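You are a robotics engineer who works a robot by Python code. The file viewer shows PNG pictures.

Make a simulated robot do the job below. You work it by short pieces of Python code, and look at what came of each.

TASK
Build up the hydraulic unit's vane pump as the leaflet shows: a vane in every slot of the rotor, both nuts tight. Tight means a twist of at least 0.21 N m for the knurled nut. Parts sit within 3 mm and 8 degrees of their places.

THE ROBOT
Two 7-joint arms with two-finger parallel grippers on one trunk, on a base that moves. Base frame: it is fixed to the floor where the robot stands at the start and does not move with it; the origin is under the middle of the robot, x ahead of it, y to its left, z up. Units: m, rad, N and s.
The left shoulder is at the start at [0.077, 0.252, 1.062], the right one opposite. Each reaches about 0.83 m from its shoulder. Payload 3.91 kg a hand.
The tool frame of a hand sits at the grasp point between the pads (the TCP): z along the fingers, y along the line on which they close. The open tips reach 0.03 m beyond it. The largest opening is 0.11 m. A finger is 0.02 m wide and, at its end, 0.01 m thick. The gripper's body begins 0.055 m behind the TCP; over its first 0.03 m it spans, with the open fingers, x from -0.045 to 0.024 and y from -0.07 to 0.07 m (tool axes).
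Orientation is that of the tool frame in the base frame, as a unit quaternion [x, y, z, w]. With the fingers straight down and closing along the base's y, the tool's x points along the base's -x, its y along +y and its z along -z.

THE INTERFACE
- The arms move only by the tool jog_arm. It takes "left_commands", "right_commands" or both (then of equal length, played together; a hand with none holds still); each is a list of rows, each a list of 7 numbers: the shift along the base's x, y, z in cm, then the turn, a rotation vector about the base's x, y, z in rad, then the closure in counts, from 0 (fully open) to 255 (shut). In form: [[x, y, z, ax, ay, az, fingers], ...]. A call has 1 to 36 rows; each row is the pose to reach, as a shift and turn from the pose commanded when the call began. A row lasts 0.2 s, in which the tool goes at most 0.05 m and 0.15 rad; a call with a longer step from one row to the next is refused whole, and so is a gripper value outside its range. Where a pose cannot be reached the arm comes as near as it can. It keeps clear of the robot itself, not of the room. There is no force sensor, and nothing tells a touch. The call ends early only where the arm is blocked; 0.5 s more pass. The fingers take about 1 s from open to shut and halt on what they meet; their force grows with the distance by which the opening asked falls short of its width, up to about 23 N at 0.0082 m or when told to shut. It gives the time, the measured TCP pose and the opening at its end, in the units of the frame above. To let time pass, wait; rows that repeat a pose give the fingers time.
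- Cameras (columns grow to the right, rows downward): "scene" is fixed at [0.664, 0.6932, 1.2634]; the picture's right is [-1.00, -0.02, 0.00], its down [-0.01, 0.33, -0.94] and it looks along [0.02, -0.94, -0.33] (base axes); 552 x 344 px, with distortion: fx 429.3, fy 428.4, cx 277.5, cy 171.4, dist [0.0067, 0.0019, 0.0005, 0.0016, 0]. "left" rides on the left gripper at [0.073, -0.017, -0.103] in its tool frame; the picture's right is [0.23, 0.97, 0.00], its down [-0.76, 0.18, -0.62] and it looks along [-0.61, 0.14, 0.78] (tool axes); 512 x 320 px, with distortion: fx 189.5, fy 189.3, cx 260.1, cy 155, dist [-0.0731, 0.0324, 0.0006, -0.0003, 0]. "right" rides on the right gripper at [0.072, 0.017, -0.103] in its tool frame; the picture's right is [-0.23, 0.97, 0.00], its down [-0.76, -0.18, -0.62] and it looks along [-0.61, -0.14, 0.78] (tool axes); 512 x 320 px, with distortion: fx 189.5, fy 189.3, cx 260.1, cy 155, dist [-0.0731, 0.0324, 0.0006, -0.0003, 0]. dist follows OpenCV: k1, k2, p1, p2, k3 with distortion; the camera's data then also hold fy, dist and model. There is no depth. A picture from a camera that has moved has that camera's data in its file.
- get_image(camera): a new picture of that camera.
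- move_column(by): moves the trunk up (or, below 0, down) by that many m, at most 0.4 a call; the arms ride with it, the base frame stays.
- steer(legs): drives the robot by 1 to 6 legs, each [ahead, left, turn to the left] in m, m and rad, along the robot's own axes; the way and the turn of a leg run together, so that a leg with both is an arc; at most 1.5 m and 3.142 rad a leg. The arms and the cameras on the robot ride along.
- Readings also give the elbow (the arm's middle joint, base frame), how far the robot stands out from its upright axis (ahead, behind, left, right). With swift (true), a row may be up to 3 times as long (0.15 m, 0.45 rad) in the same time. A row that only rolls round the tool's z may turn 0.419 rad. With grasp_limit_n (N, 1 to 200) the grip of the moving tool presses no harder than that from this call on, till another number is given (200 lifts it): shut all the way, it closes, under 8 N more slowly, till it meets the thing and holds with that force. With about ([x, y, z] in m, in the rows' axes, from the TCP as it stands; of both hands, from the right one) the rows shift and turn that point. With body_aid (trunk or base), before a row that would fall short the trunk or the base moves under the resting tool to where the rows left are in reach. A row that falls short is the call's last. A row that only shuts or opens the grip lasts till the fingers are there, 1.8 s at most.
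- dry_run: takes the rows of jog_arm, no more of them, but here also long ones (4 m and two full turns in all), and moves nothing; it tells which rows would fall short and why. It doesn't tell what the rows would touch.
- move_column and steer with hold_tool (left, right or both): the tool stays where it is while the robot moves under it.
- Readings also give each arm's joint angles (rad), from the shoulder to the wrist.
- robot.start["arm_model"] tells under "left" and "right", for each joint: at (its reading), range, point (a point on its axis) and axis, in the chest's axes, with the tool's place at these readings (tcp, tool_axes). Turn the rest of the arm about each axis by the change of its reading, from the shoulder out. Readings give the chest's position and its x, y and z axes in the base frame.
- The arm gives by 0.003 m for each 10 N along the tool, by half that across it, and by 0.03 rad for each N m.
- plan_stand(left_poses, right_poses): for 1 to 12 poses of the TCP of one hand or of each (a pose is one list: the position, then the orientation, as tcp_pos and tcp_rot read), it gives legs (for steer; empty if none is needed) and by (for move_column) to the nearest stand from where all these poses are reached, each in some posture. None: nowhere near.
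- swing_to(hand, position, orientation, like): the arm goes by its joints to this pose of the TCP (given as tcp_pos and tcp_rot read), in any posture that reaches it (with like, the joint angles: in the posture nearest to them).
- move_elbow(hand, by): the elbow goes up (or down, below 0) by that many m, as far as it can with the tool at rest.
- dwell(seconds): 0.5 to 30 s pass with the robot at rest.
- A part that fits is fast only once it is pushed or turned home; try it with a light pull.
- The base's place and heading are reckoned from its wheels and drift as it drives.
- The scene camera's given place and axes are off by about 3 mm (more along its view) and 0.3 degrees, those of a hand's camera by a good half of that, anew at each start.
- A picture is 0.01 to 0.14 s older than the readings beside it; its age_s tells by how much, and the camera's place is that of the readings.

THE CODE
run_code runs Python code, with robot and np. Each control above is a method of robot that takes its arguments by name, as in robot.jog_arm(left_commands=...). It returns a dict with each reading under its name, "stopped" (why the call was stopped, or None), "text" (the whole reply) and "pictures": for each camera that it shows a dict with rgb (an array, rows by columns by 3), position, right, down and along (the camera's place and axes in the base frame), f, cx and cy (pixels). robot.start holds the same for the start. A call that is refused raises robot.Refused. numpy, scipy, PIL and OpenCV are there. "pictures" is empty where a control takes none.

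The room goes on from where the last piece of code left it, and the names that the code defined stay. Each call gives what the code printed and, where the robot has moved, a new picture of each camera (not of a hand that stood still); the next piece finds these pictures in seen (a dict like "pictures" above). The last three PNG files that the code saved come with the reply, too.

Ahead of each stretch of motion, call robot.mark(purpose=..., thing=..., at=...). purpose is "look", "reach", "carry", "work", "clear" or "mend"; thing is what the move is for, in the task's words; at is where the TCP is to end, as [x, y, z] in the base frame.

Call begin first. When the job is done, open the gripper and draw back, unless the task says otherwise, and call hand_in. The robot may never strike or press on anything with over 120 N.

Request:
begin()

```text
The code runs in /workdir/runs/start0.
t: 0.0
left_tcp_pos: [0.3924, 0.1812, 1.0867]
left_tcp_rot: [-0.001, 1.0, 0.0, 0.0]
left_gripper_width: 0.11
left_joint angles: [2.433, 0.737, -1.21, 2.033, 2.051, -1.951, 1.433]
left_elbow: [0.3282, 0.4546, 1.15]
right_tcp_pos: [0.4129, -0.1316, 1.1219]
right_tcp_rot: [0.0, 1.0, 0.0, 0.001]
right_gripper_width: 0.1099
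right_joint angles: [2.461, 0.541, -1.173, 1.847, -1.105, 2.011, -1.674]
right_elbow: [0.3582, -0.3958, 1.1713]
trunk travel left (down, up): [-0.325, 0.189]
robot x, y, heading: [-0.0005, 0.0015, 0.001]
stands out: [0.461, 0.311, 0.527, 0.472]
chest position: [0.0596, -0.0001, 1.0723]
chest axes: [[0.8457, 0.0, -0.5337], [0.0, 1.0, 0.0], [0.5337, 0.0, 0.8457]]
at 0 s; pictures: scene, right, left
```

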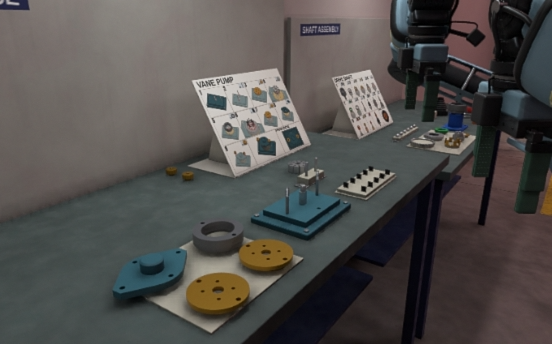

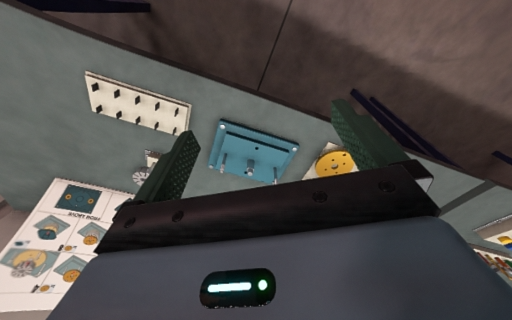

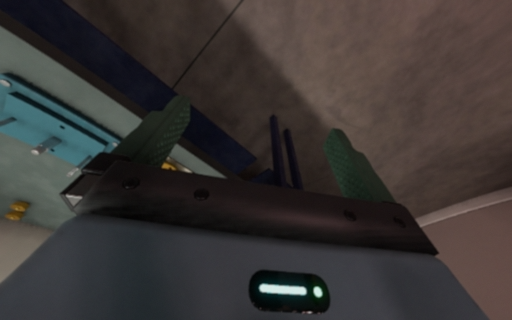

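```python
import cv2, os
from PIL import Image
print(robot.start.keys())
for k,v in robot.start.items():
    if k not in ('pictures','text'): print(k, v)
P=robot.start['pictures']
for c in P:
    print(c,{k:v for k,v in P[c].items() if k!='rgb'})
def save(img,name,s=1,box=None):
    if box is not None:
        x0,y0,x1,y1=box; img=img[y0:y1,x0:x1]
    if s!=1: img=cv2.resize(img,None,fx=s,fy=s,interpolation=cv2.INTER_CUBIC)
    Image.fromarray(img).save(name)
    return os.path.abspath(name)
print(save(P['scene']['rgb'],'a.png',3))
save(P['scene']['rgb'],'b.png',8,(180,60,320,190))
save(P['right']['rgb'],'c.png',3)
```

```text
dict_keys(['stopped', 'text', 't', 'left_tcp_pos', 'left_tcp_rot', 'left_gripper_width', 'left_joint angles', 'left_elbow', 'right_tcp_pos', 'right_tcp_rot', 'right_gripper_width', 'right_joint angles', 'right_elbow', 'trunk travel left (down, up)', 'robot x, y, heading', 'stands out', 'chest position', 'chest axes', 'pictures', 'arm_model'])
stopped None
t 0.0
left_tcp_pos [0.3924, 0.1812, 1.0867]
left_tcp_rot [-0.001, 1.0, 0.0, 0.0]
left_gripper_width 0.11
left_joint angles [2.433, 0.737, -1.21, 2.033, 2.051, -1.951, 1.433]
left_elbow [0.3282, 0.4546, 1.15]
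right_tcp_pos [0.4129, -0.1316, 1.1219]
right_tcp_rot [0.0, 1.0, 0.0, 0.001]
right_gripper_width 0.1099
right_joint angles [2.461, 0.541, -1.173, 1.847, -1.105, 2.011, -1.674]
right_elbow [0.3582, -0.3958, 1.1713]
trunk travel left (down, up) [-0.325, 0.189]
robot x, y, heading [-0.0005, 0.0015, 0.001]
stands out [0.461, 0.311, 0.527, 0.472]
chest position [0.0596, -0.0001, 1.0723]
chest axes [[0.8457, 0.0, -0.5337], [0.0, 1.0, 0.0], [0.5337, 0.0, 0.8457]]
arm_model {'left': {'at': [2.43299, 0.73688, -1.20882, 2.03244, 2.05059, -1.95093, 1.43292], 'range': [[-1.15192, 2.96706], [-0.40143, 2.56563], [-2.56563, 2.56563], [0.03491, 2.51327], [-2.86234, 2.86234], [-2.00713, 2.00713], [-3.00197, 3.00197]], 'point': [[0.02, 0.182, 0.0], [0.02, 0.252, 0.0], [0.0681, 0.3191, 0.0561], [0.1846, 0.4549, 0.2083], [0.1907, 0.3733, 0.2706], [0.172, 0.1812, 0.3506], [0.2014, 0.1812, 0.3041]], 'axis': [[0.0, -1.0, 0.0], [-0.7592, 0.0, 0.6508], [-0.482, -0.672, -0.5622], [0.8649, -0.2622, -0.428], [0.0892, 0.9194, -0.3831], [-0.8374, -0.1391, -0.5287], [-0.5339, 0.0006, 0.8455]], 'slides': [False, False, False, False, False, False, False], 'tcp': [0.2735, 0.1811, 0.1899], 'tool_axes': [[-0.8455, -0.0016, -0.5339], [-0.001, 1.0, -0.0014], [0.5339, -0.0006, -0.8455]]}, 'right': {'at': [2.46091, 0.54192, -1.17321, 1.84603, -1.10549, 2.00992, -1.67377], 'range': [[-1.15192, 2.96706], [-0.40143, 2.56563], [-2.56563, 2.56563], [0.03491, 2.51327], [-2.86234, 2.86234], [-2.00713, 2.00713], [-3.00197, 3.00197]], 'point': [[0.02, -0.182, 0.0], [0.02, -0.252, 0.0], [0.0738, -0.3035, 0.0665], [0.1994, -0.3999, 0.24], [0.2004, -0.3199, 0.3044], [0.1694, -0.1318, 0.3899], [0.1988, -0.1318, 0.3434]], 'axis': [[0.0, -1.0, 0.0], [0.7771, 0.0, -0.6294], [0.5392, -0.5157, 0.6658], [-0.8422, -0.3318, 0.4251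], [-0.1482, 0.9003, 0.4092], [-0.8412, 0.1028, -0.5308], [0.5337, -0.0001, -0.8457]], 'slides': [False, False, False, False, False, False, False], 'tcp': [0.2708, -0.1318, 0.2292], 'tool_axes': [[-0.8457, 0.0001, -0.5337], [0.0001, 1.0, 0.0], [0.5337, -0.0001, -0.8457]]}}
scene {'position': array([0.664 , 0.6932, 1.2634]), 'right': array([-0.9998, -0.0217,  0.    ]), 'down': array([-0.0071,  0.3289, -0.9444]), 'along': array([ 0.0205, -0.9441, -0.3289]), 'f': 429.3, 'cx': 277.5, 'cy': 171.4, 'fy': 428.4, 'dist': array([0.0067, 0.0019, 0.0005, 0.0016, 0.    ]), 'model': 'radial', 'age_s': 0.038}
right {'position': array([ 0.34  , -0.1154,  1.2266]), 'right': array([2.279e-01, 9.737e-01, 8.000e-04]), 'down': array([ 0.7615, -0.1788,  0.623 ]), 'along': array([ 0.6068, -0.1414, -0.7822]), 'f': 189.5, 'cx': 260.1, 'cy': 155.0, 'fy': 189.3, 'dist': array([-0.0731,  0.0324,  0.0006, -0.0003,  0.    ]), 'model': 'radial', 'age_s': 0.05}
left {'position': array([0.3199, 0.1636, 1.1904]), 'right': array([-2.306e-01,  9.731e-01, -4.000e-04]), 'down': array([0.7607, 0.1805, 0.6234]), 'along': array([ 0.6067,  0.1435, -0.7819]), 'f': 189.5, 'cx': 260.1, 'cy': 155.0, 'fy': 189.3, 'dist': array([-0.0731,  0.0324,  0.0006, -0.0003,  0.    ]), 'model': 'radial', 'age_s': 0.044}
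/workdir/runs/start0/a.png
at 0 s; pictures: a.png, b.png, c.png
```

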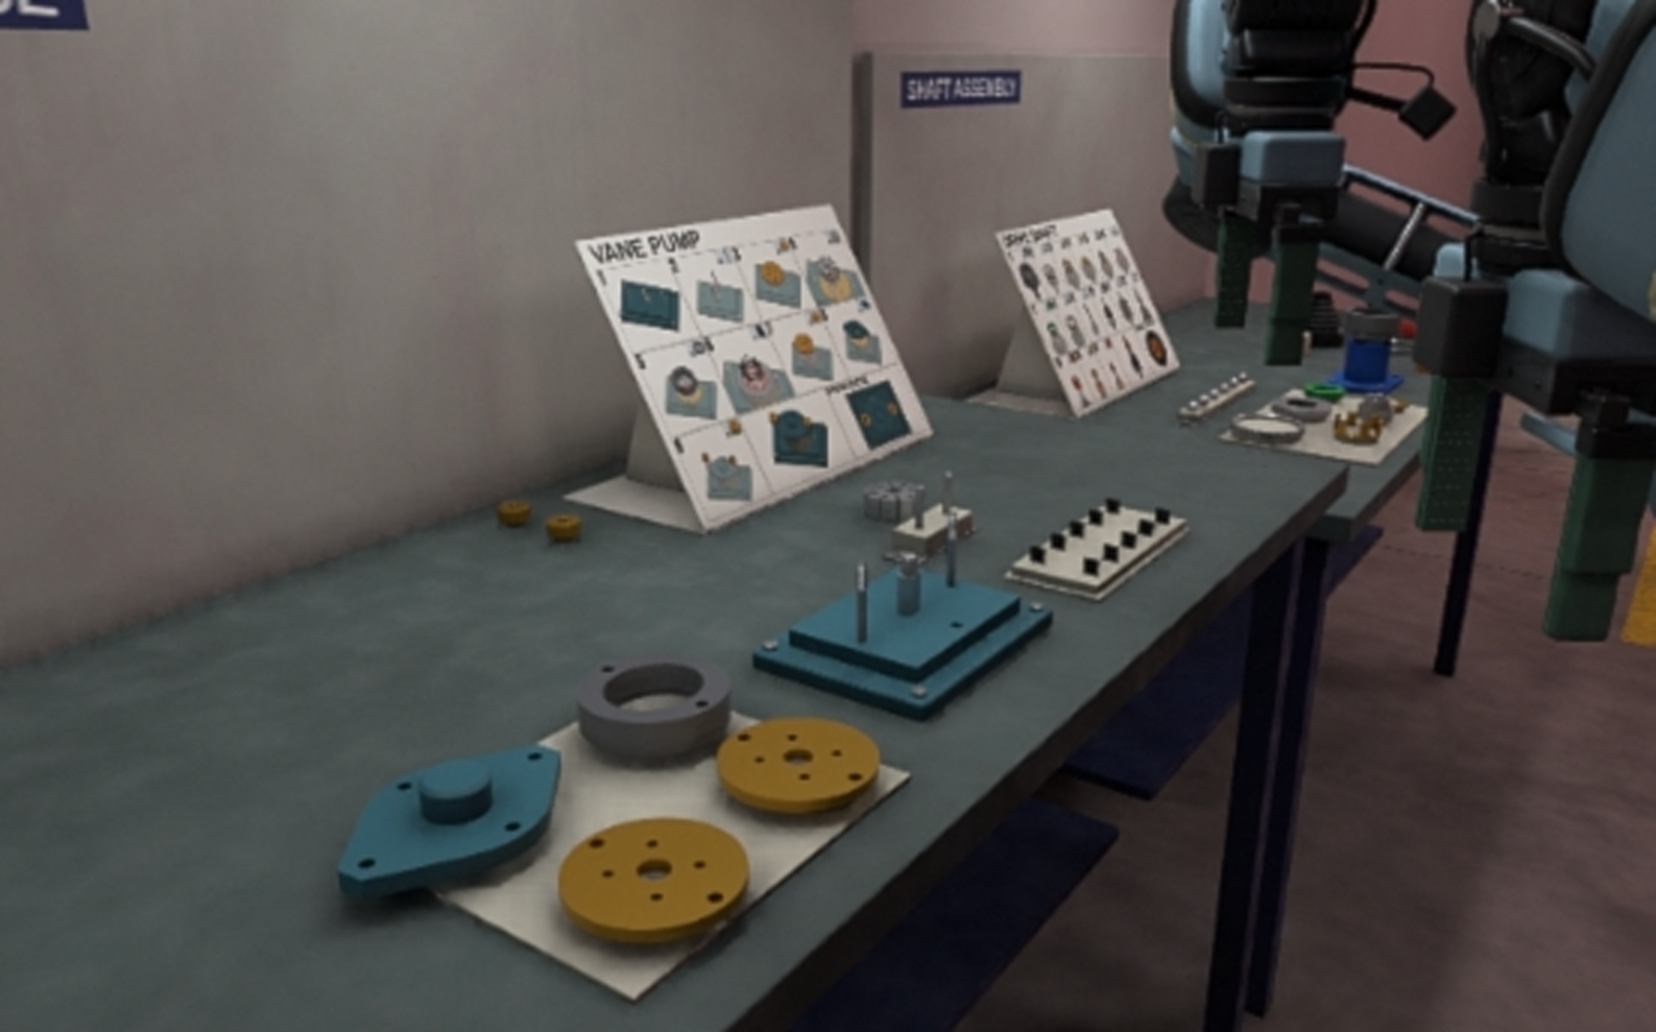

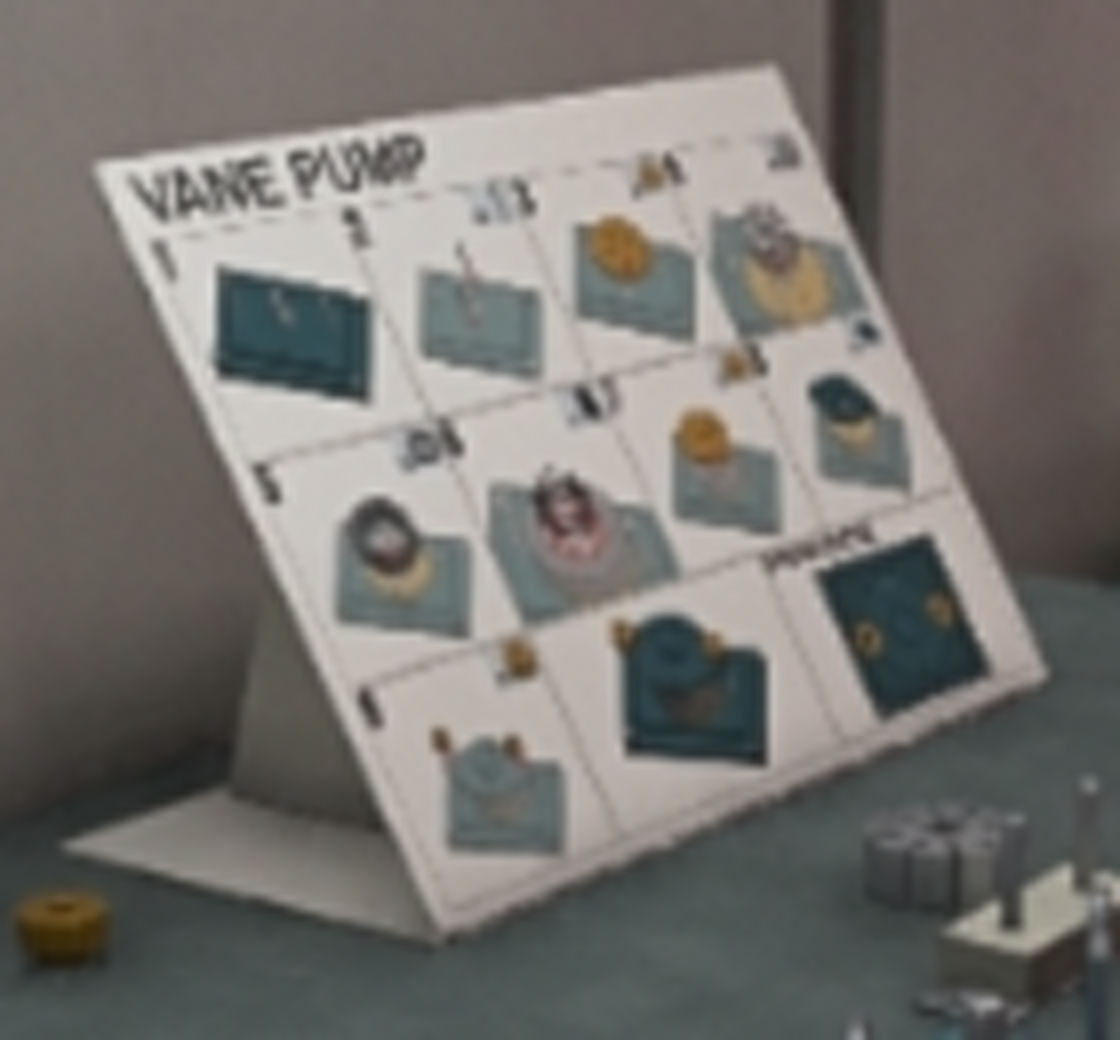

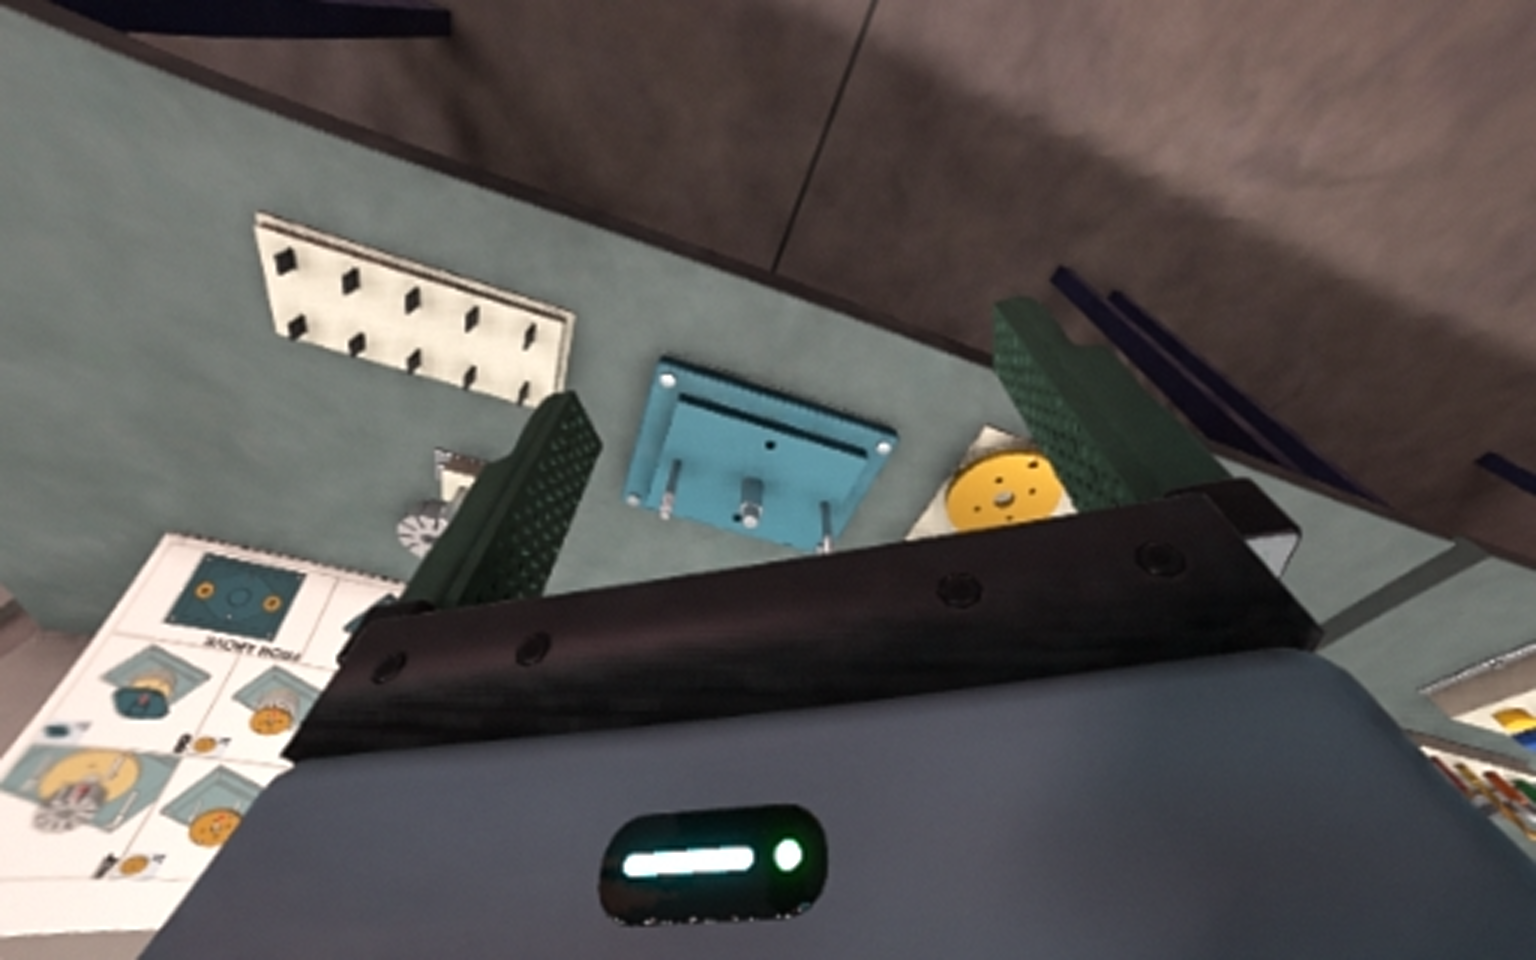

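```python
from scipy.spatial.transform import Rotation as Rot
from scipy.optimize import least_squares
np.set_printoptions(precision=4,suppress=True,linewidth=160)
def Kof(p): return np.array([[p['f'],0,p['cx']],[0,p['fy'],p['cy']],[0,0,1.]])
def Rof(p): 
    R=np.array([p['right'],p['down'],p['along']],float)
    u,s,vt=np.linalg.svd(R); return u@vt
def proj(p,X):
    X=np.asarray(X,float); sh=X.shape[:-1]; X=X.reshape(-1,3)
    c=(X-p['position'])@Rof(p).T
    x=c[:,0]/c[:,2]; y=c[:,1]/c[:,2]
    k1,k2,p1,p2,k3=p['dist']; r2=x*x+y*y
    g=1+k1*r2+k2*r2**2+k3*r2**3
    xd=x*g+2*p1*x*y+p2*(r2+2*x*x); yd=y*g+p1*(r2+2*y*y)+2*p2*x*y
    return np.stack([p['f']*xd+p['cx'],p['fy']*yd+p['cy']],-1).reshape(sh+(2,))
def ray(p,uv):
    uv=np.asarray(uv,float); sh=uv.shape[:-1]; uv=uv.reshape(-1,2)
    xd=(uv[:,0]-p['cx'])/p['f']; yd=(uv[:,1]-p['cy'])/p['fy']
    k1,k2,p1,p2,k3=p['dist']; x=xd.copy(); y=yd.copy()
    for i in range(40):
        r2=x*x+y*y; g=1+k1*r2+k2*r2**2+k3*r2**3
        x=(xd-2*p1*x*y-p2*(r2+2*x*x))/g; y=(yd-p1*(r2+2*y*y)-2*p2*x*y)/g
    d=np.stack([x,y,np.ones_like(x)],-1)@Rof(p)
    d/=np.linalg.norm(d,axis=1,keepdims=True)
    return d.reshape(sh+(3,))
def onz(p,uv,z):
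    d=ray(p,uv); t=(z-p['position'][2])/d[...,2]
    return p['position']+d*t[...,None]
def tri(obs):
    A=np.zeros((3,3)); b=np.zeros(3)
    for p,uv in obs:
        d=ray(p,uv); M=np.eye(3)-np.outer(d,d); A+=M; b+=M@p['position']
    X=np.linalg.solve(A,b)
    r=least_squares(lambda X:np.concatenate([proj(p,X)-uv for p,uv in obs]),X)
    return r.x, r.fun
def up(u,v,s=3,box=(0,0)): return np.array([(u+.5)/s-.5+box[0],(v+.5)/s-.5+box[1]])
S0=P['scene'];R0=P['right'];L0=P['left']
pairs={'boltFR':((1037,607),(668,381)),'boltFL':((919,692),(884,448)),'holeF':((956,625),(770,445)),
'plateC':((798,755),(1004,498)),'studR_base':((951,586),(678,462)),'studL_base':((862,641),(825,504)),
'vane':((1163,515),(286,261)),'vane5':((1091,566),(531,335)),'shaft top':((909,558),(751,520))}
for k,(a,b) in pairs.items():
    print(k,*tri([(S0,up(*a)),(R0,up(*b))]))
```

```text
boltFR [ 0.525  -0.2437  0.8622] [-0.2927 -0.2286  0.0515 -0.3466]
boltFL [ 0.6233 -0.0967  0.8613] [-0.1874 -0.1633  0.0441 -0.2926]
holeF [ 0.5923 -0.1831  0.8725] [-0.0231 -0.0211  0.0048 -0.0327]
plateC [ 0.7004 -0.0021  0.8649] [ 0.2395  0.2331 -0.0684  0.4701]
studR_base [ 0.5913 -0.2579  0.8731] [-0.0564 -0.0567  0.0114 -0.0793]
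studL_base [ 0.662  -0.1527  0.873 ] [-0.0844 -0.0903  0.0202 -0.1434]
vane [ 0.3801 -0.4548  0.866 ] [ 0.0141  0.009  -0.0018  0.0115]
vane5 [ 0.4679 -0.3247  0.8643] [ 0.3396  0.2459 -0.0504  0.3467]
shaft top [ 0.6268 -0.2059  0.9163] [ 0.1224  0.1426 -0.0262  0.1881]
at 0 s; pictures: none, as the robot has not moved
```

```python
def avg(cam,n=6):
    ps=[robot.get_image(camera=cam)['pictures'][cam] for i in range(n)]
    p=dict(ps[-1]); p['rgbf']=np.mean([q['rgb'].astype(np.float32) for q in ps],0); p['rgb']=np.clip(p['rgbf']+.5,0,255).astype(np.uint8)
    return p
S0=avg('scene',10); R0=avg('right',5)
def ortho(p,c,z,half,res,ex=(0,-1,0),ey=(-1,0,0),grid=None):
    n=int(2*half/res); a=(np.arange(n)-n/2+.5)*res
    U,V=np.meshgrid(a,a)
    X=np.array([c[0],c[1],z])+U[...,None]*np.array(ex)+V[...,None]*np.array(ey)
    uv=proj(p,X).astype(np.float32)
    im=cv2.remap(p['rgb'],uv[...,0],uv[...,1],cv2.INTER_CUBIC)
    if grid:
        for g in np.arange(-int(half/grid),int(half/grid)+1)*grid:
            k=int(round(g/res+n/2)); 
            if 0<=k<n: im[k,::3]=(255,0,0); im[::3,k]=(255,0,0)
    return im
save(ortho(S0,(0.65,-0.2),0.845,0.45,0.0008,grid=0.1),'a.png')
src=np.float32([up(95,162,8,(180,60)),up(775,65,8,(180,60)),up(1047,676,8,(180,60)),up(440,942,8,(180,60))])
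H=cv2.getPerspectiveTransform(src,np.float32([[0,0],[1400,0],[1400,1000],[0,1000]]))
save(cv2.warpPerspective(S0['rgb'],H,(1400,1000),flags=cv2.INTER_CUBIC),'b.png')
save(S0['rgb'],'c.png',7,(240,140,410,250))
for uv in [(440,942),(1047,676)]: print(onz(S0,up(*uv,8,(180,60)),0.843))
for n,uv in dict(nut1=(513,520),nut2=(563,535),rotor=(893,510),edge1=(1345,465),edge2=(730,1025),paper1=(637,997),paper2=(908,776),back=(0,668),back2=(500,497)).items(): print(n,onz(S0,up(*uv),0.843))
```

```text
[ 0.8121 -0.4592  0.843 ]
[ 0.5768 -0.8195  0.843 ]
nut1 [ 1.0048 -0.4924  0.843 ]
nut2 [ 0.9462 -0.4506  0.843 ]
rotor [ 0.6308 -0.5307  0.843 ]
edge1 [ 0.1241 -0.6966  0.843 ]
edge2 [0.7227 0.2075 0.843 ]
paper1 [0.769  0.1895 0.843 ]
paper2 [ 0.6328 -0.0166  0.843 ]
back [ 1.2996 -0.1566  0.843 ]
back2 [ 1.0367 -0.5635  0.843 ]
at 0 s; pictures: a.png, b.png, c.png
```

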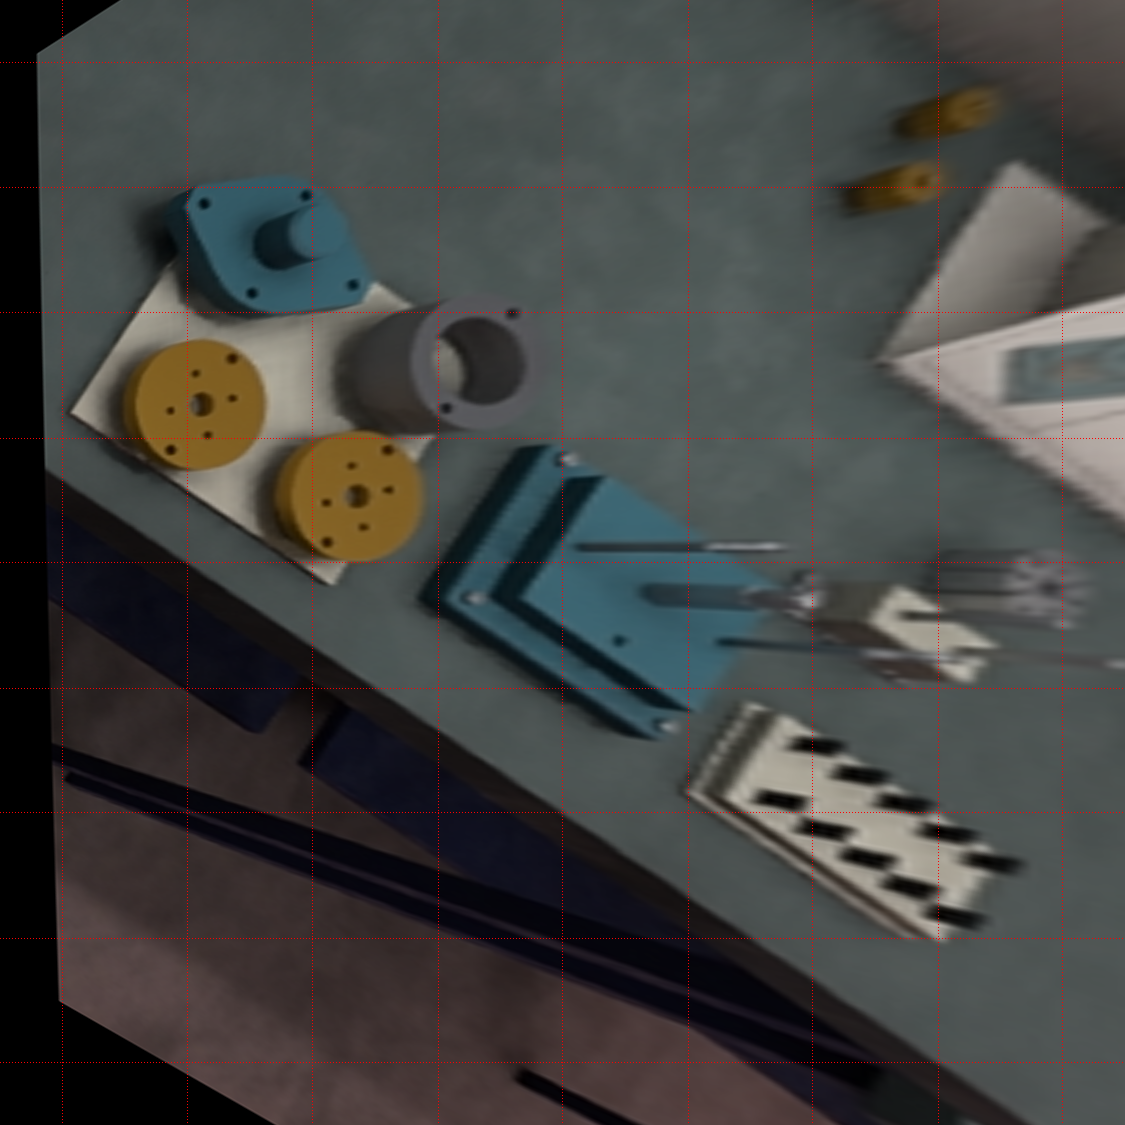

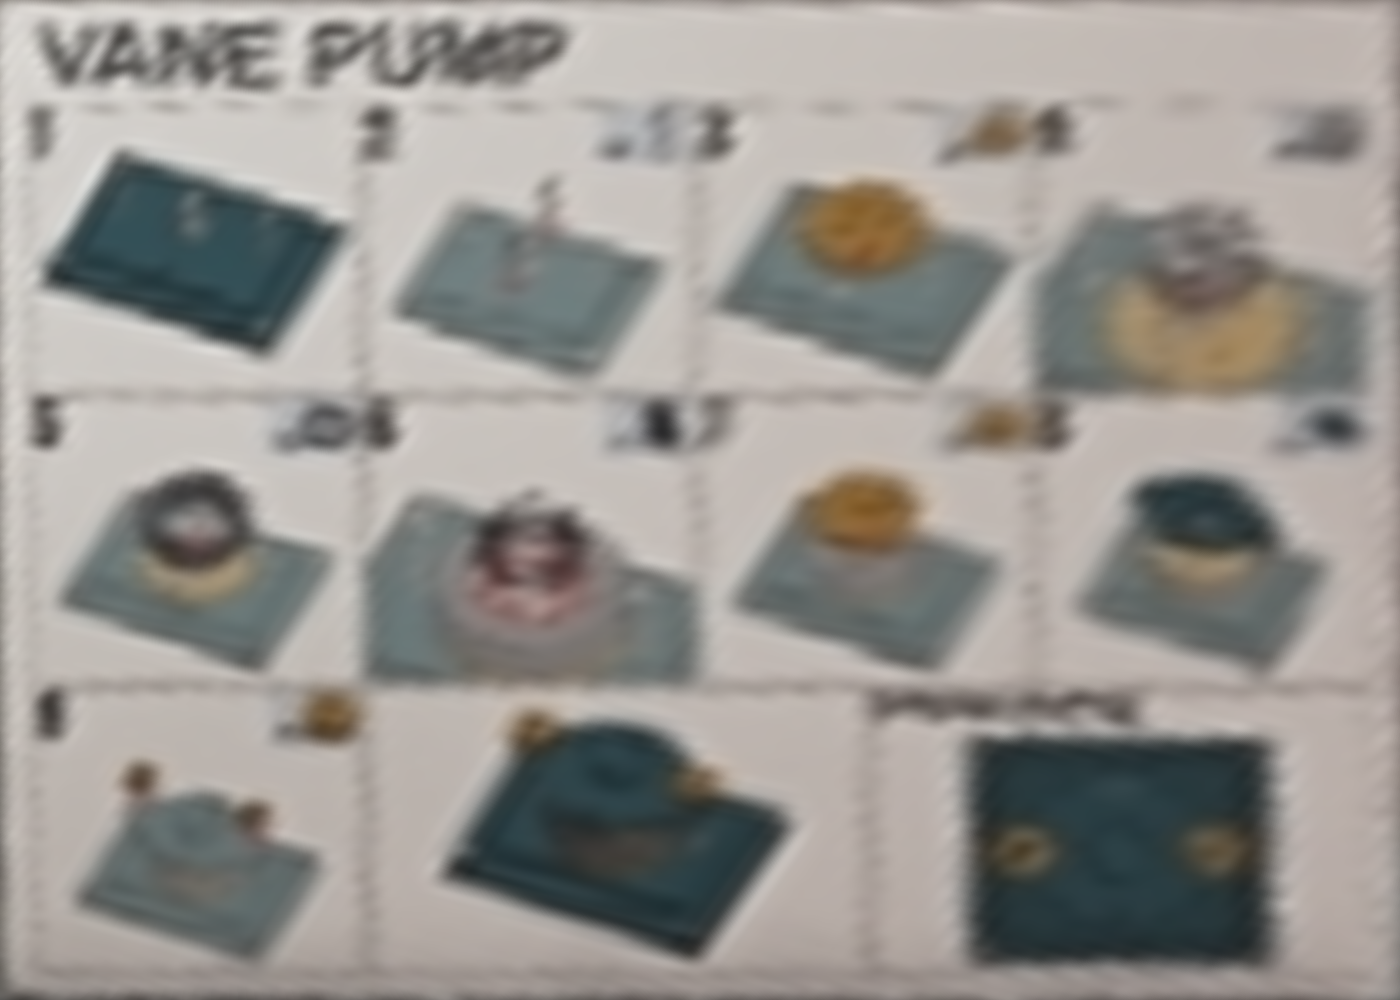

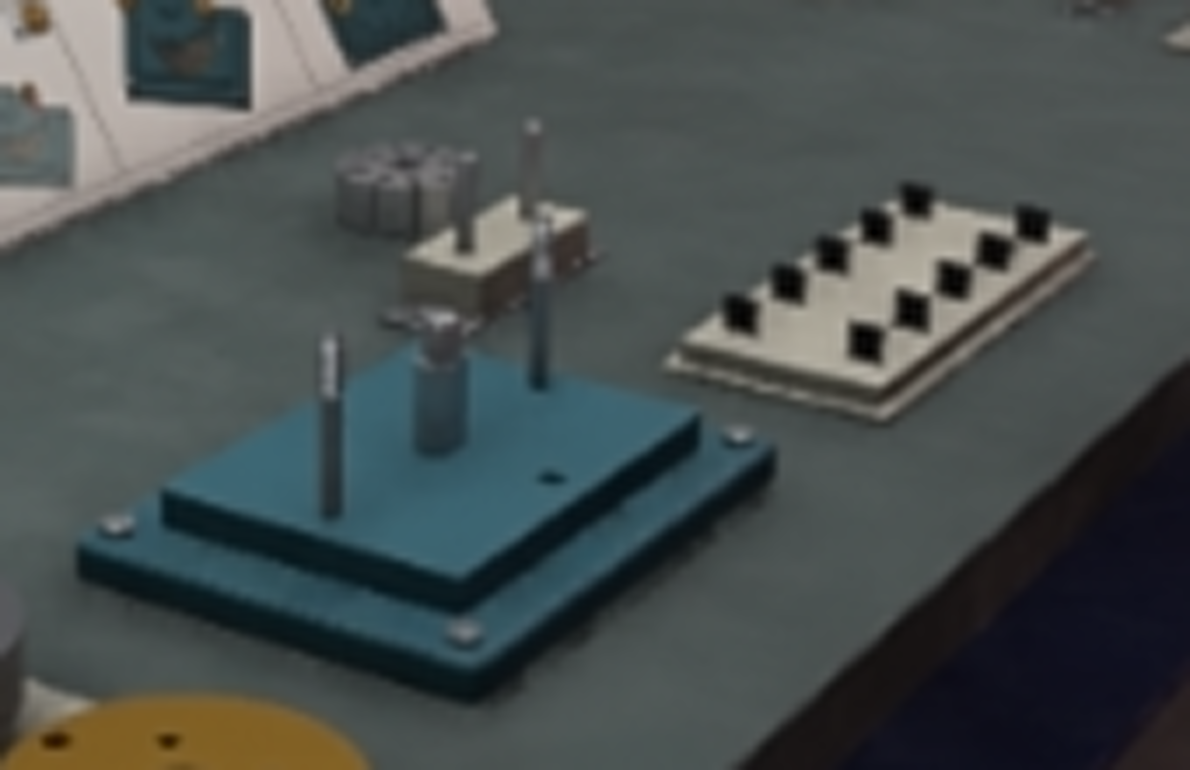

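```python
print({k:v for k,v in R0.items() if k not in('rgb','rgbf')})
r=robot.get_image(camera='left'); print(r['text'])
th0=np.arctan2(-0.552,0.834); C0=np.array([0.627,-0.205])
U0=np.array([np.cos(th0),np.sin(th0)]);V0=np.array([-U0[1],U0[0]])
def B0(u,v,z): return np.r_[C0+u*U0+v*V0,z]
def qdown(yaw): return (Rot.from_euler('z',yaw)*Rot.from_quat([0,1,0,0])).as_quat()
def ps(u,v,z,y=0): return list(map(float,np.r_[B0(u,v,z),qdown(th0+y)]))
Rp=[ps(0,0,0.9),ps(0,0,1.0),ps(0.1,-0.19,0.92),ps(0.183,-0.27,0.88),ps(0.183,-0.27,0.98),ps(-0.068,-0.345,0.88),ps(-0.068,-0.19,0.88)]
Lp=[ps(0,0,0.9),ps(0,0,1.0),ps(-0.05,0.21,0.88),ps(-0.04,0.33,0.88),ps(0.09,0.355,0.9),ps(0.07,0.21,0.9)]
print(robot.plan_stand(left_poses=Lp,right_poses=Rp)['text'])
print(robot.plan_stand(left_poses=Lp+[ps(0.474,-0.03,0.88),ps(0.40,-0.03,0.88)],right_poses=Rp)['text'])
print(robot.plan_stand(left_poses=[ps(0.474,-0.03,0.88),ps(0.40,-0.03,0.88),ps(0,0,0.95)])['text'])
print(robot.plan_stand(right_poses=[ps(0.474,-0.03,0.88),ps(0.40,-0.03,0.88),ps(0,0,0.95)])['text'])
save(avg('left',3)['rgb'],'a.png',3)
```

```text
{'position': array([ 0.34  , -0.1154,  1.2266]), 'right': array([0.2279, 0.9737, 0.0008]), 'down': array([ 0.7615, -0.1788,  0.623 ]), 'along': array([ 0.6068, -0.1414, -0.7822]), 'f': 189.5, 'cx': 260.1, 'cy': 155.0, 'fy': 189.3, 'dist': array([-0.0731,  0.0324,  0.0006, -0.0003,  0.    ]), 'model': 'radial', 'age_s': 0.05}
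taken
legs: [[0.3, 0.0, 0.0], [0.0, 0.0, -0.524]]
by: 0.1
legs: None
by: None
legs: None
by: None
legs: [[0.225, -0.15, 0.0], [0.0, 0.0, 0.524]]
by: 0.0
at 0 s; pictures: scene, a.png
```

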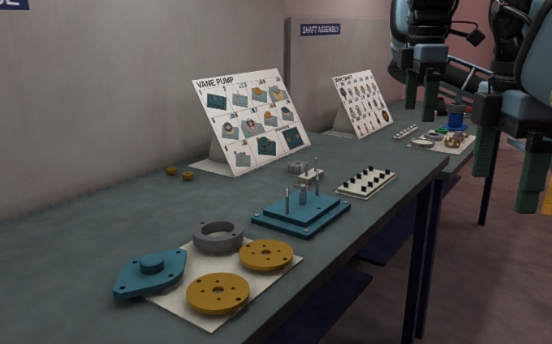

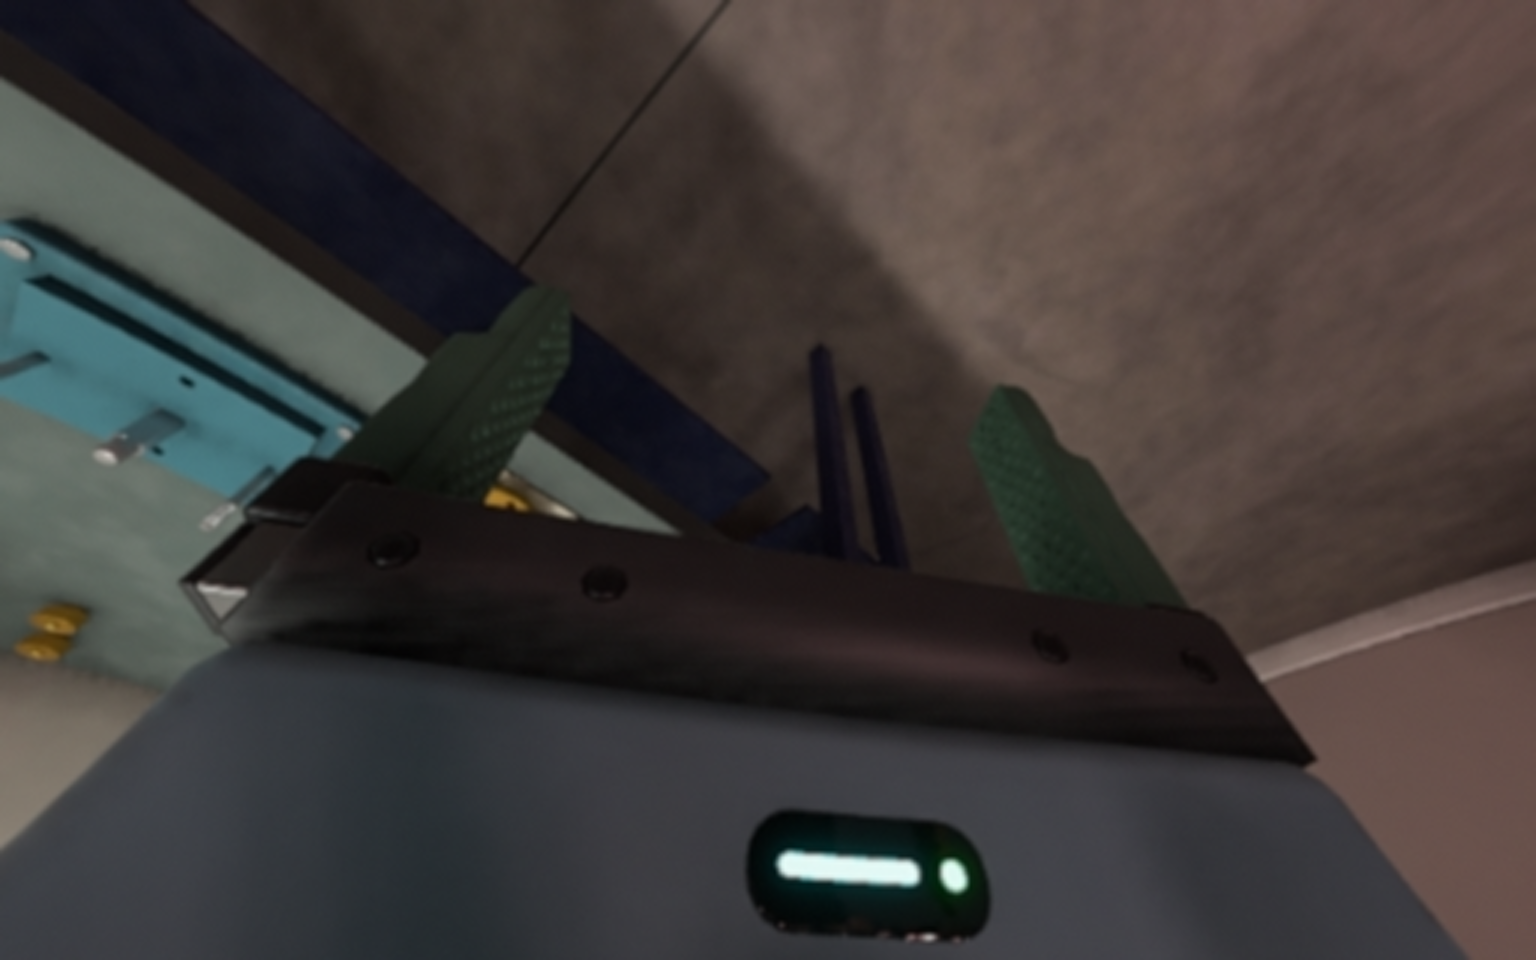

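```python
def toB0(X): return np.r_[(X[:2]-C0)@U0,(X[:2]-C0)@V0,X[2]]
L0=avg('left',3)
X,e=tri([(L0,up(770,478)),(S0,up(1117,828))]);print('shelf?',toB0(X),e)
X,e=tri([(R0,up(450,10)),(S0,up(1117,828))]);print('shelf?',toB0(X),e)
X,e=tri([(L0,up(822,345)),(R0,up(1060,270))]);print('leg',toB0(X),e)
for z in (0.1,0.15,0.2,0.25,0.3): print(z,toB0(onz(L0,up(770,478),z)),toB0(onz(L0,up(190,0),z)),toB0(onz(S0,up(1117,828),z)),toB0(onz(R0,up(450,10),z)))
for n,(a,b) in dict(n1=((513,512),(42,648)),n2=((563,527),(58,618))).items():
    X,e=tri([(S0,up(*a)),(L0,up(*b))]);print(n,toB0(X),e)
AM=robot.start['arm_model']
def fk(hand,q):
    m=AM[hand]; R=np.eye(3); t=np.zeros(3); pts=[]
    for i in range(7):
        p=np.array(m['point'][i]); a=np.array(m['axis'][i]); a=a/np.linalg.norm(a)
        pts.append(R@p+t)
        Ri=Rot.from_rotvec(a*(q[i]-m['at'][i])).as_matrix()
        t=R@(p-Ri@p)+t; R=R@Ri
    return R@np.array(m['tcp'])+t, R@np.array(m['tool_axes']).T, np.array(pts)
def ik(hand,pos,Rm,cp,cR,q0=None):
    m=AM[hand]; lo,hi=np.array(m['range']).T
    q0=np.array(m['at']) if q0 is None else np.array(q0)
    pt=cR.T@(pos-cp); Rt=cR.T@Rm
    def f(q):
        p,R,_=fk(hand,q); return np.r_[(p-pt)*10,Rot.from_matrix(R@Rt.T).as_rotvec(),(q-q0)*0.003]
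    r=least_squares(f,np.clip(q0,lo+.021,hi-.021),bounds=(lo+.02,hi-.02))
    return r.x,np.linalg.norm(r.fun[:3])/10,np.linalg.norm(r.fun[3:6])
cp=np.array(robot.start['chest position']); cR=np.array(robot.start['chest axes']).T
def Rd(yaw): return Rot.from_quat(qdown(yaw)).as_matrix()
for d in (0.47,0.52):
  for h,u,v,z,y in [('right',0,0,.9,0),('right',0,0,1.0,0),('right',0,0,.9,1.57),('right',0,0,.9,-1.57),('right',.1,-.19,.92,0),('right',.183,-.27,.88,0),('right',-.068,-.345,.88,0),('right',-.068,-.19,.88,0),('left',0,0,.9,0),('left',-.05,.21,.88,0),('left',.09,.355,.9,0),('left',.07,.21,.88,0),('right',.4,-.03,.88,0)]:
    q,e1,e2=ik(h,np.array([u+d,v,z]),Rd(y),cp,cR); print(d,h,u,v,z,y,q.round(2),round(e1,4),round(e2,3))
```

```text
shelf? [-0.2926  0.2904  0.9387] [-5.9717  6.8644  4.5029  4.5694]
shelf? [-0.1018 -0.4384  0.4604] [-4.3664 26.4655 25.7343  7.5786]
leg [-0.1048  0.6556 -0.0362] [-0.1034  1.1424 -0.3451 -1.0403]
0.1 [0.1824 0.7804 0.1   ] [ 0.1693 -0.4925  0.1   ] [ 0.1857 -0.9714  0.1   ] [-0.1335 -0.5847  0.1   ]
0.15 [0.153  0.7509 0.15  ] [ 0.1405 -0.4636  0.15  ] [ 0.1577 -0.8966  0.15  ] [-0.1404 -0.5625  0.15  ]
0.2 [0.1235 0.7215 0.2   ] [ 0.1117 -0.4347  0.2   ] [ 0.1297 -0.8218  0.2   ] [-0.1473 -0.5402  0.2   ]
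0.25 [0.0941 0.692  0.25  ] [ 0.0828 -0.4058  0.25  ] [ 0.1018 -0.747   0.25  ] [-0.1542 -0.518   0.25  ]
0.3 [0.0646 0.6625 0.3   ] [ 0.054  -0.3769  0.3   ] [ 0.0738 -0.6721  0.3   ] [-0.1611 -0.4958  0.3   ]
n1 [ 0.4561 -0.0175  0.8556] [ 0.2092  0.9866 -0.2594  0.7457]
n2 [ 0.3886 -0.0181  0.8534] [ 0.2765  1.1777 -0.3414  0.8977]
0.47 right 0 0 0.9 0 [ 2.13  0.24 -1.49  1.7  -1.56  1.65 -1.68] 0.0 0.0
0.47 right 0 0 1.0 0 [ 2.29  0.21 -1.38  1.62 -1.4   1.78 -1.7 ] 0.0 0.0
0.47 right 0 0 0.9 1.57 [ 2.27  0.24 -1.64  1.8  -1.57  1.51 -2.98] 0.0058 0.214
0.47 right 0 0 0.9 -1.57 [ 2.14  0.24 -1.49  1.7  -1.56  1.65 -0.11] 0.0 0.0
0.47 right 0.1 -0.19 0.92 0 [ 2.15  0.61 -1.45  1.55 -1.56  1.7  -2.2 ] 0.0 0.0
0.47 right 0.183 -0.27 0.88 0 [ 2.12  0.56 -1.52  1.1  -1.6   1.61 -2.6 ] 0.0 0.0
0.47 right -0.068 -0.345 0.88 0 [ 2.06  1.32 -1.46  2.22 -1.56  1.61 -2.24] 0.0 0.0
0.47 right -0.068 -0.19 0.88 0 [ 2.03  0.86 -1.43  2.25 -1.58  1.66 -1.76] 0.0 0.0
0.47 left 0 0 0.9 0 [ 2.16  0.24 -1.51  1.7   1.6  -1.63  1.46] 0.0 0.0
0.47 left -0.05 0.21 0.88 0 [ 2.06  0.91 -1.46  2.19  1.57 -1.64  1.28] 0.0 0.0
0.47 left 0.09 0.355 0.9 0 [ 2.13  0.96 -1.48  1.57  1.57 -1.66  0.61] 0.0 0.0
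0.47 left 0.07 0.21 0.88 0 [ 2.1   0.72 -1.5   1.71  1.55 -1.62  0.99] 0.0 0.0
0.47 right 0.4 -0.03 0.88 0 [ 2.04 -0.19 -1.17  0.19 -2.08  0.82 -2.75] 0.0551 0.735
0.52 right 0 0 0.9 0 [ 2.15  0.19 -1.5   1.49 -1.56  1.64 -1.84] 0.0 0.0
0.52 right 0 0 1.0 0 [ 2.3   0.17 -1.41  1.41 -1.44  1.78 -1.87] 0.0 0.0
0.52 right 0 0 0.9 1.57 [ 2.38  0.22 -1.79  1.69 -1.57  1.36 -2.98] 0.0085 0.334
0.52 right 0 0 0.9 -1.57 [ 2.15  0.19 -1.51  1.49 -1.56  1.64 -0.27] 0.0 0.0
0.52 right 0.1 -0.19 0.92 0 [ 2.17  0.5  -1.48  1.28 -1.57  1.68 -2.36] 0.0 0.0
0.52 right 0.183 -0.27 0.88 0 [ 2.14  0.33 -1.56  0.63 -1.58  1.59 -2.84] 0.0 0.0
0.52 right -0.068 -0.345 0.88 0 [ 2.05  1.2  -1.45  2.04 -1.58  1.62 -2.31] 0.0 0.0
0.52 right -0.068 -0.19 0.88 0 [ 2.05  0.81 -1.44  2.06 -1.59  1.66 -1.89] 0.0 0.0
0.52 left 0 0 0.9 0 [ 2.17  0.2  -1.53  1.49  1.6  -1.62  1.3 ] 0.0 0.0
0.52 left -0.05 0.21 0.88 0 [ 2.08  0.84 -1.47  2.    1.56 -1.64  1.16] 0.0 0.0
0.52 left 0.09 0.355 0.9 0 [ 2.15  0.82 -1.51  1.31  1.56 -1.65  0.49] 0.0 0.0
0.52 left 0.07 0.21 0.88 0 [ 2.12  0.62 -1.52  1.47  1.55 -1.61  0.85] 0.0 0.0
0.52 right 0.4 -0.03 0.88 0 [ 2.01 -0.17 -1.18  0.19 -2.11  0.64 -2.73] 0.0842 0.893
at 0 s; pictures: none, as the robot has not moved
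```

```python
p0=np.array(robot.start['right_tcp_pos'])
for x,y,z in [(0.7,-0.25,0.88),(0.8,-0.25,0.88),(0.9,-0.25,0.88),(0.95,-0.25,0.88),(1.0,-0.25,0.88),(0.9,-0.03,0.88),(0.5,0,0.88)]:
    d=(np.array([x,y,z])-p0)*100
    r=robot.dry_run(right_commands=[[*map(float,d),0,0,0,0]]); print(x,y,z,r['text'])
```

```text
0.7 -0.25 0.88 every row is in reach
0.8 -0.25 0.88 right hand would fall short: row 1 (row 1: joint 7 at its end (1 is at the shoulder); short by 0.098 m and 0.0 rad; no clear posture reaches the last pose from here; it does with the base 0.2 m ahead and 0.0 to the left; with body_aid the robot looks for a place from which the rows are in reach)
0.9 -0.25 0.88 right hand would fall short: row 1 (row 1: joint 7 at its end (1 is at the shoulder); short by 0.215 m and 0.0 rad; no clear posture reaches the last pose from here; it does with the base 0.3 m ahead and 0.0 to the left; with body_aid the robot looks for a place from which the rows are in reach)
0.95 -0.25 0.88 right hand would fall short: row 1 (row 1: the arm is stretched; short by 0.27 m and 0.0 rad; no clear posture reaches the last pose from here; it does with the base 0.3 m ahead and 0.0 to the left; with body_aid the robot looks for a place from which the rows are in reach)
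1.0 -0.25 0.88 right hand would fall short: row 1 (row 1: the arm is stretched; short by 0.324 m and 0.0 rad; no clear posture reaches the last pose from here; it does with the base 0.45 m ahead and 0.0 to the left; with body_aid the robot looks for a place from which the rows are in reach)
0.9 -0.03 0.88 right hand would fall short: row 1 (row 1: the arm is stretched; short by 0.243 m and 0.0 rad; no clear posture reaches the last pose from here; it does with the base 0.3 m ahead and 0.0 to the left; with body_aid the robot looks for a place from which the rows are in reach)
0.5 0 0.88 every row is in reach
at 0 s; pictures: scene
```

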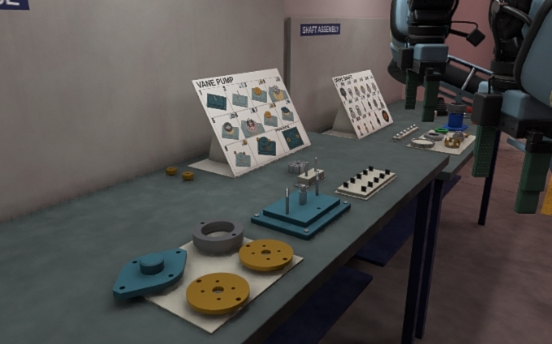

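```python
LOG=[]
def rec(r):
    global last
    last=r; LOG.append({k:v for k,v in r.items() if k!='pictures'}); return r
tgt=C0-0.46*U0-0.02*V0
rx,ry,rh=robot.start['robot x, y, heading']
dth=th0-rh; d=Rot.from_euler('z',-rh-dth/2).apply([tgt[0]-rx,tgt[1]-ry,0])[:2]/np.sinc(dth/2/np.pi)
print(tgt,d,dth)
robot.mark(purpose='reach',thing='dowel pins of the vane pump',at=[float(x) for x in B0(-0.05,-0.15,1.12)])
r=rec(robot.steer(legs=[[float(d[0]),float(d[1]),float(dth)]]))
print(r['text'])
```

```text
[0.2324 0.0322] [0.2173 0.0978] -0.5856748288100112
t: 2.4
left_tcp_pos: [0.6616, -0.0338, 1.0877]
left_tcp_rot: [0.287, 0.958, 0.0, 0.0]
left_gripper_width: 0.11
left_joint angles: [2.433, 0.737, -1.21, 2.033, 2.051, -1.951, 1.433]
left_elbow: [0.7584, 0.2302, 1.1524]
right_tcp_pos: [0.5047, -0.3056, 1.1225]
right_tcp_rot: [0.288, 0.958, 0.0, 0.0]
right_gripper_width: 0.1099
right_joint angles: [2.461, 0.543, -1.173, 1.847, -1.105, 2.011, -1.674]
right_elbow: [0.3126, -0.4965, 1.1692]
trunk travel left (down, up): [-0.325, 0.189]
robot x, y, heading: [0.2333, 0.0323, -0.585]
stands out: [0.461, 0.311, 0.527, 0.472]
chest position: [0.2839, -0.0016, 1.0729]
chest axes: [[0.7049, -0.4668, -0.534], [0.5521, 0.8338, 0.0], [0.4453, -0.2948, 0.8455]]
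at 2 s; pictures: scene, right, left
```

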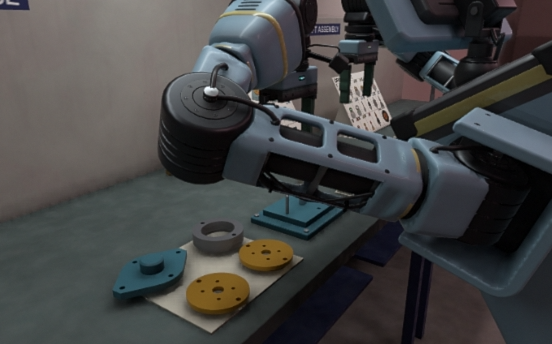

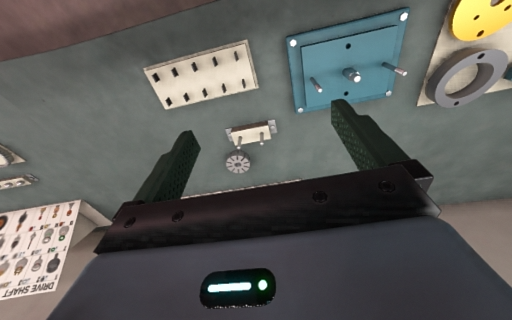

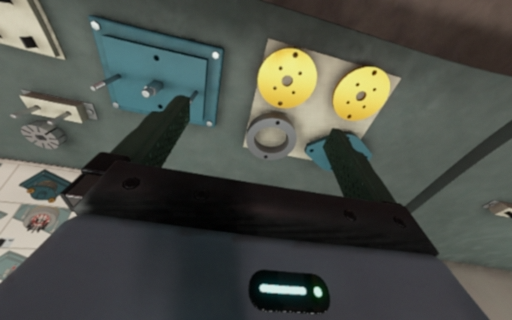

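```python
V={}
def snap(name,cam,n=5):
    p=avg(cam,n); p['cam']=cam; p['name']=name
    if cam!='scene':
        p['tcp']=np.array(last[cam+'_tcp_pos']); p['quat']=np.array(last[cam+'_tcp_rot']); p['q']=np.array(last[cam+'_joint angles']); p['w']=last[cam+'_gripper_width']
    p['chest']=(np.array(last['chest position']),np.array(last['chest axes']).T)
    V[name]=p; return p
R1=snap('R1','right');L1=snap('L1','left');S1=snap('S1','scene')
for p in (R1,L1):
    Rt=Rot.from_quat(p['quat']).as_matrix()
    print(Rt.T@(p['position']-p['tcp']),(Rof(p)@Rt).round(4))
    f=fk(p['cam'],p['q']); print('fk',p['chest'][0]+p['chest'][1]@f[0],p['tcp'])
print(last['right_tcp_rot'],last['right_joint angles'])
save(R1['rgb'],'a.png',6,(130,0,420,190))
save(L1['rgb'],'b.png',6,(0,0,260,190))
save(L1['rgb'],'c.png',7,(220,20,420,190))
```

```text
[ 0.0722  0.0178 -0.1031] [[-0.2274  0.9738  0.0009]
 [-0.7619 -0.1774 -0.623 ]
 [-0.6065 -0.1424  0.7822]]
fk [ 0.5036 -0.3058  1.1221] [ 0.5047 -0.3056  1.1225]
[ 0.071  -0.0156 -0.1041] [[ 0.2251  0.9743 -0.0011]
 [-0.7624  0.1754 -0.6229]
 [-0.6067  0.141   0.7823]]
fk [ 0.6612 -0.0341  1.087 ] [ 0.6616 -0.0338  1.0877]
[0.288, 0.958, 0.0, 0.0] [2.461, 0.543, -1.173, 1.847, -1.105, 2.011, -1.674]
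at 2 s; pictures: a.png, b.png, c.png
```

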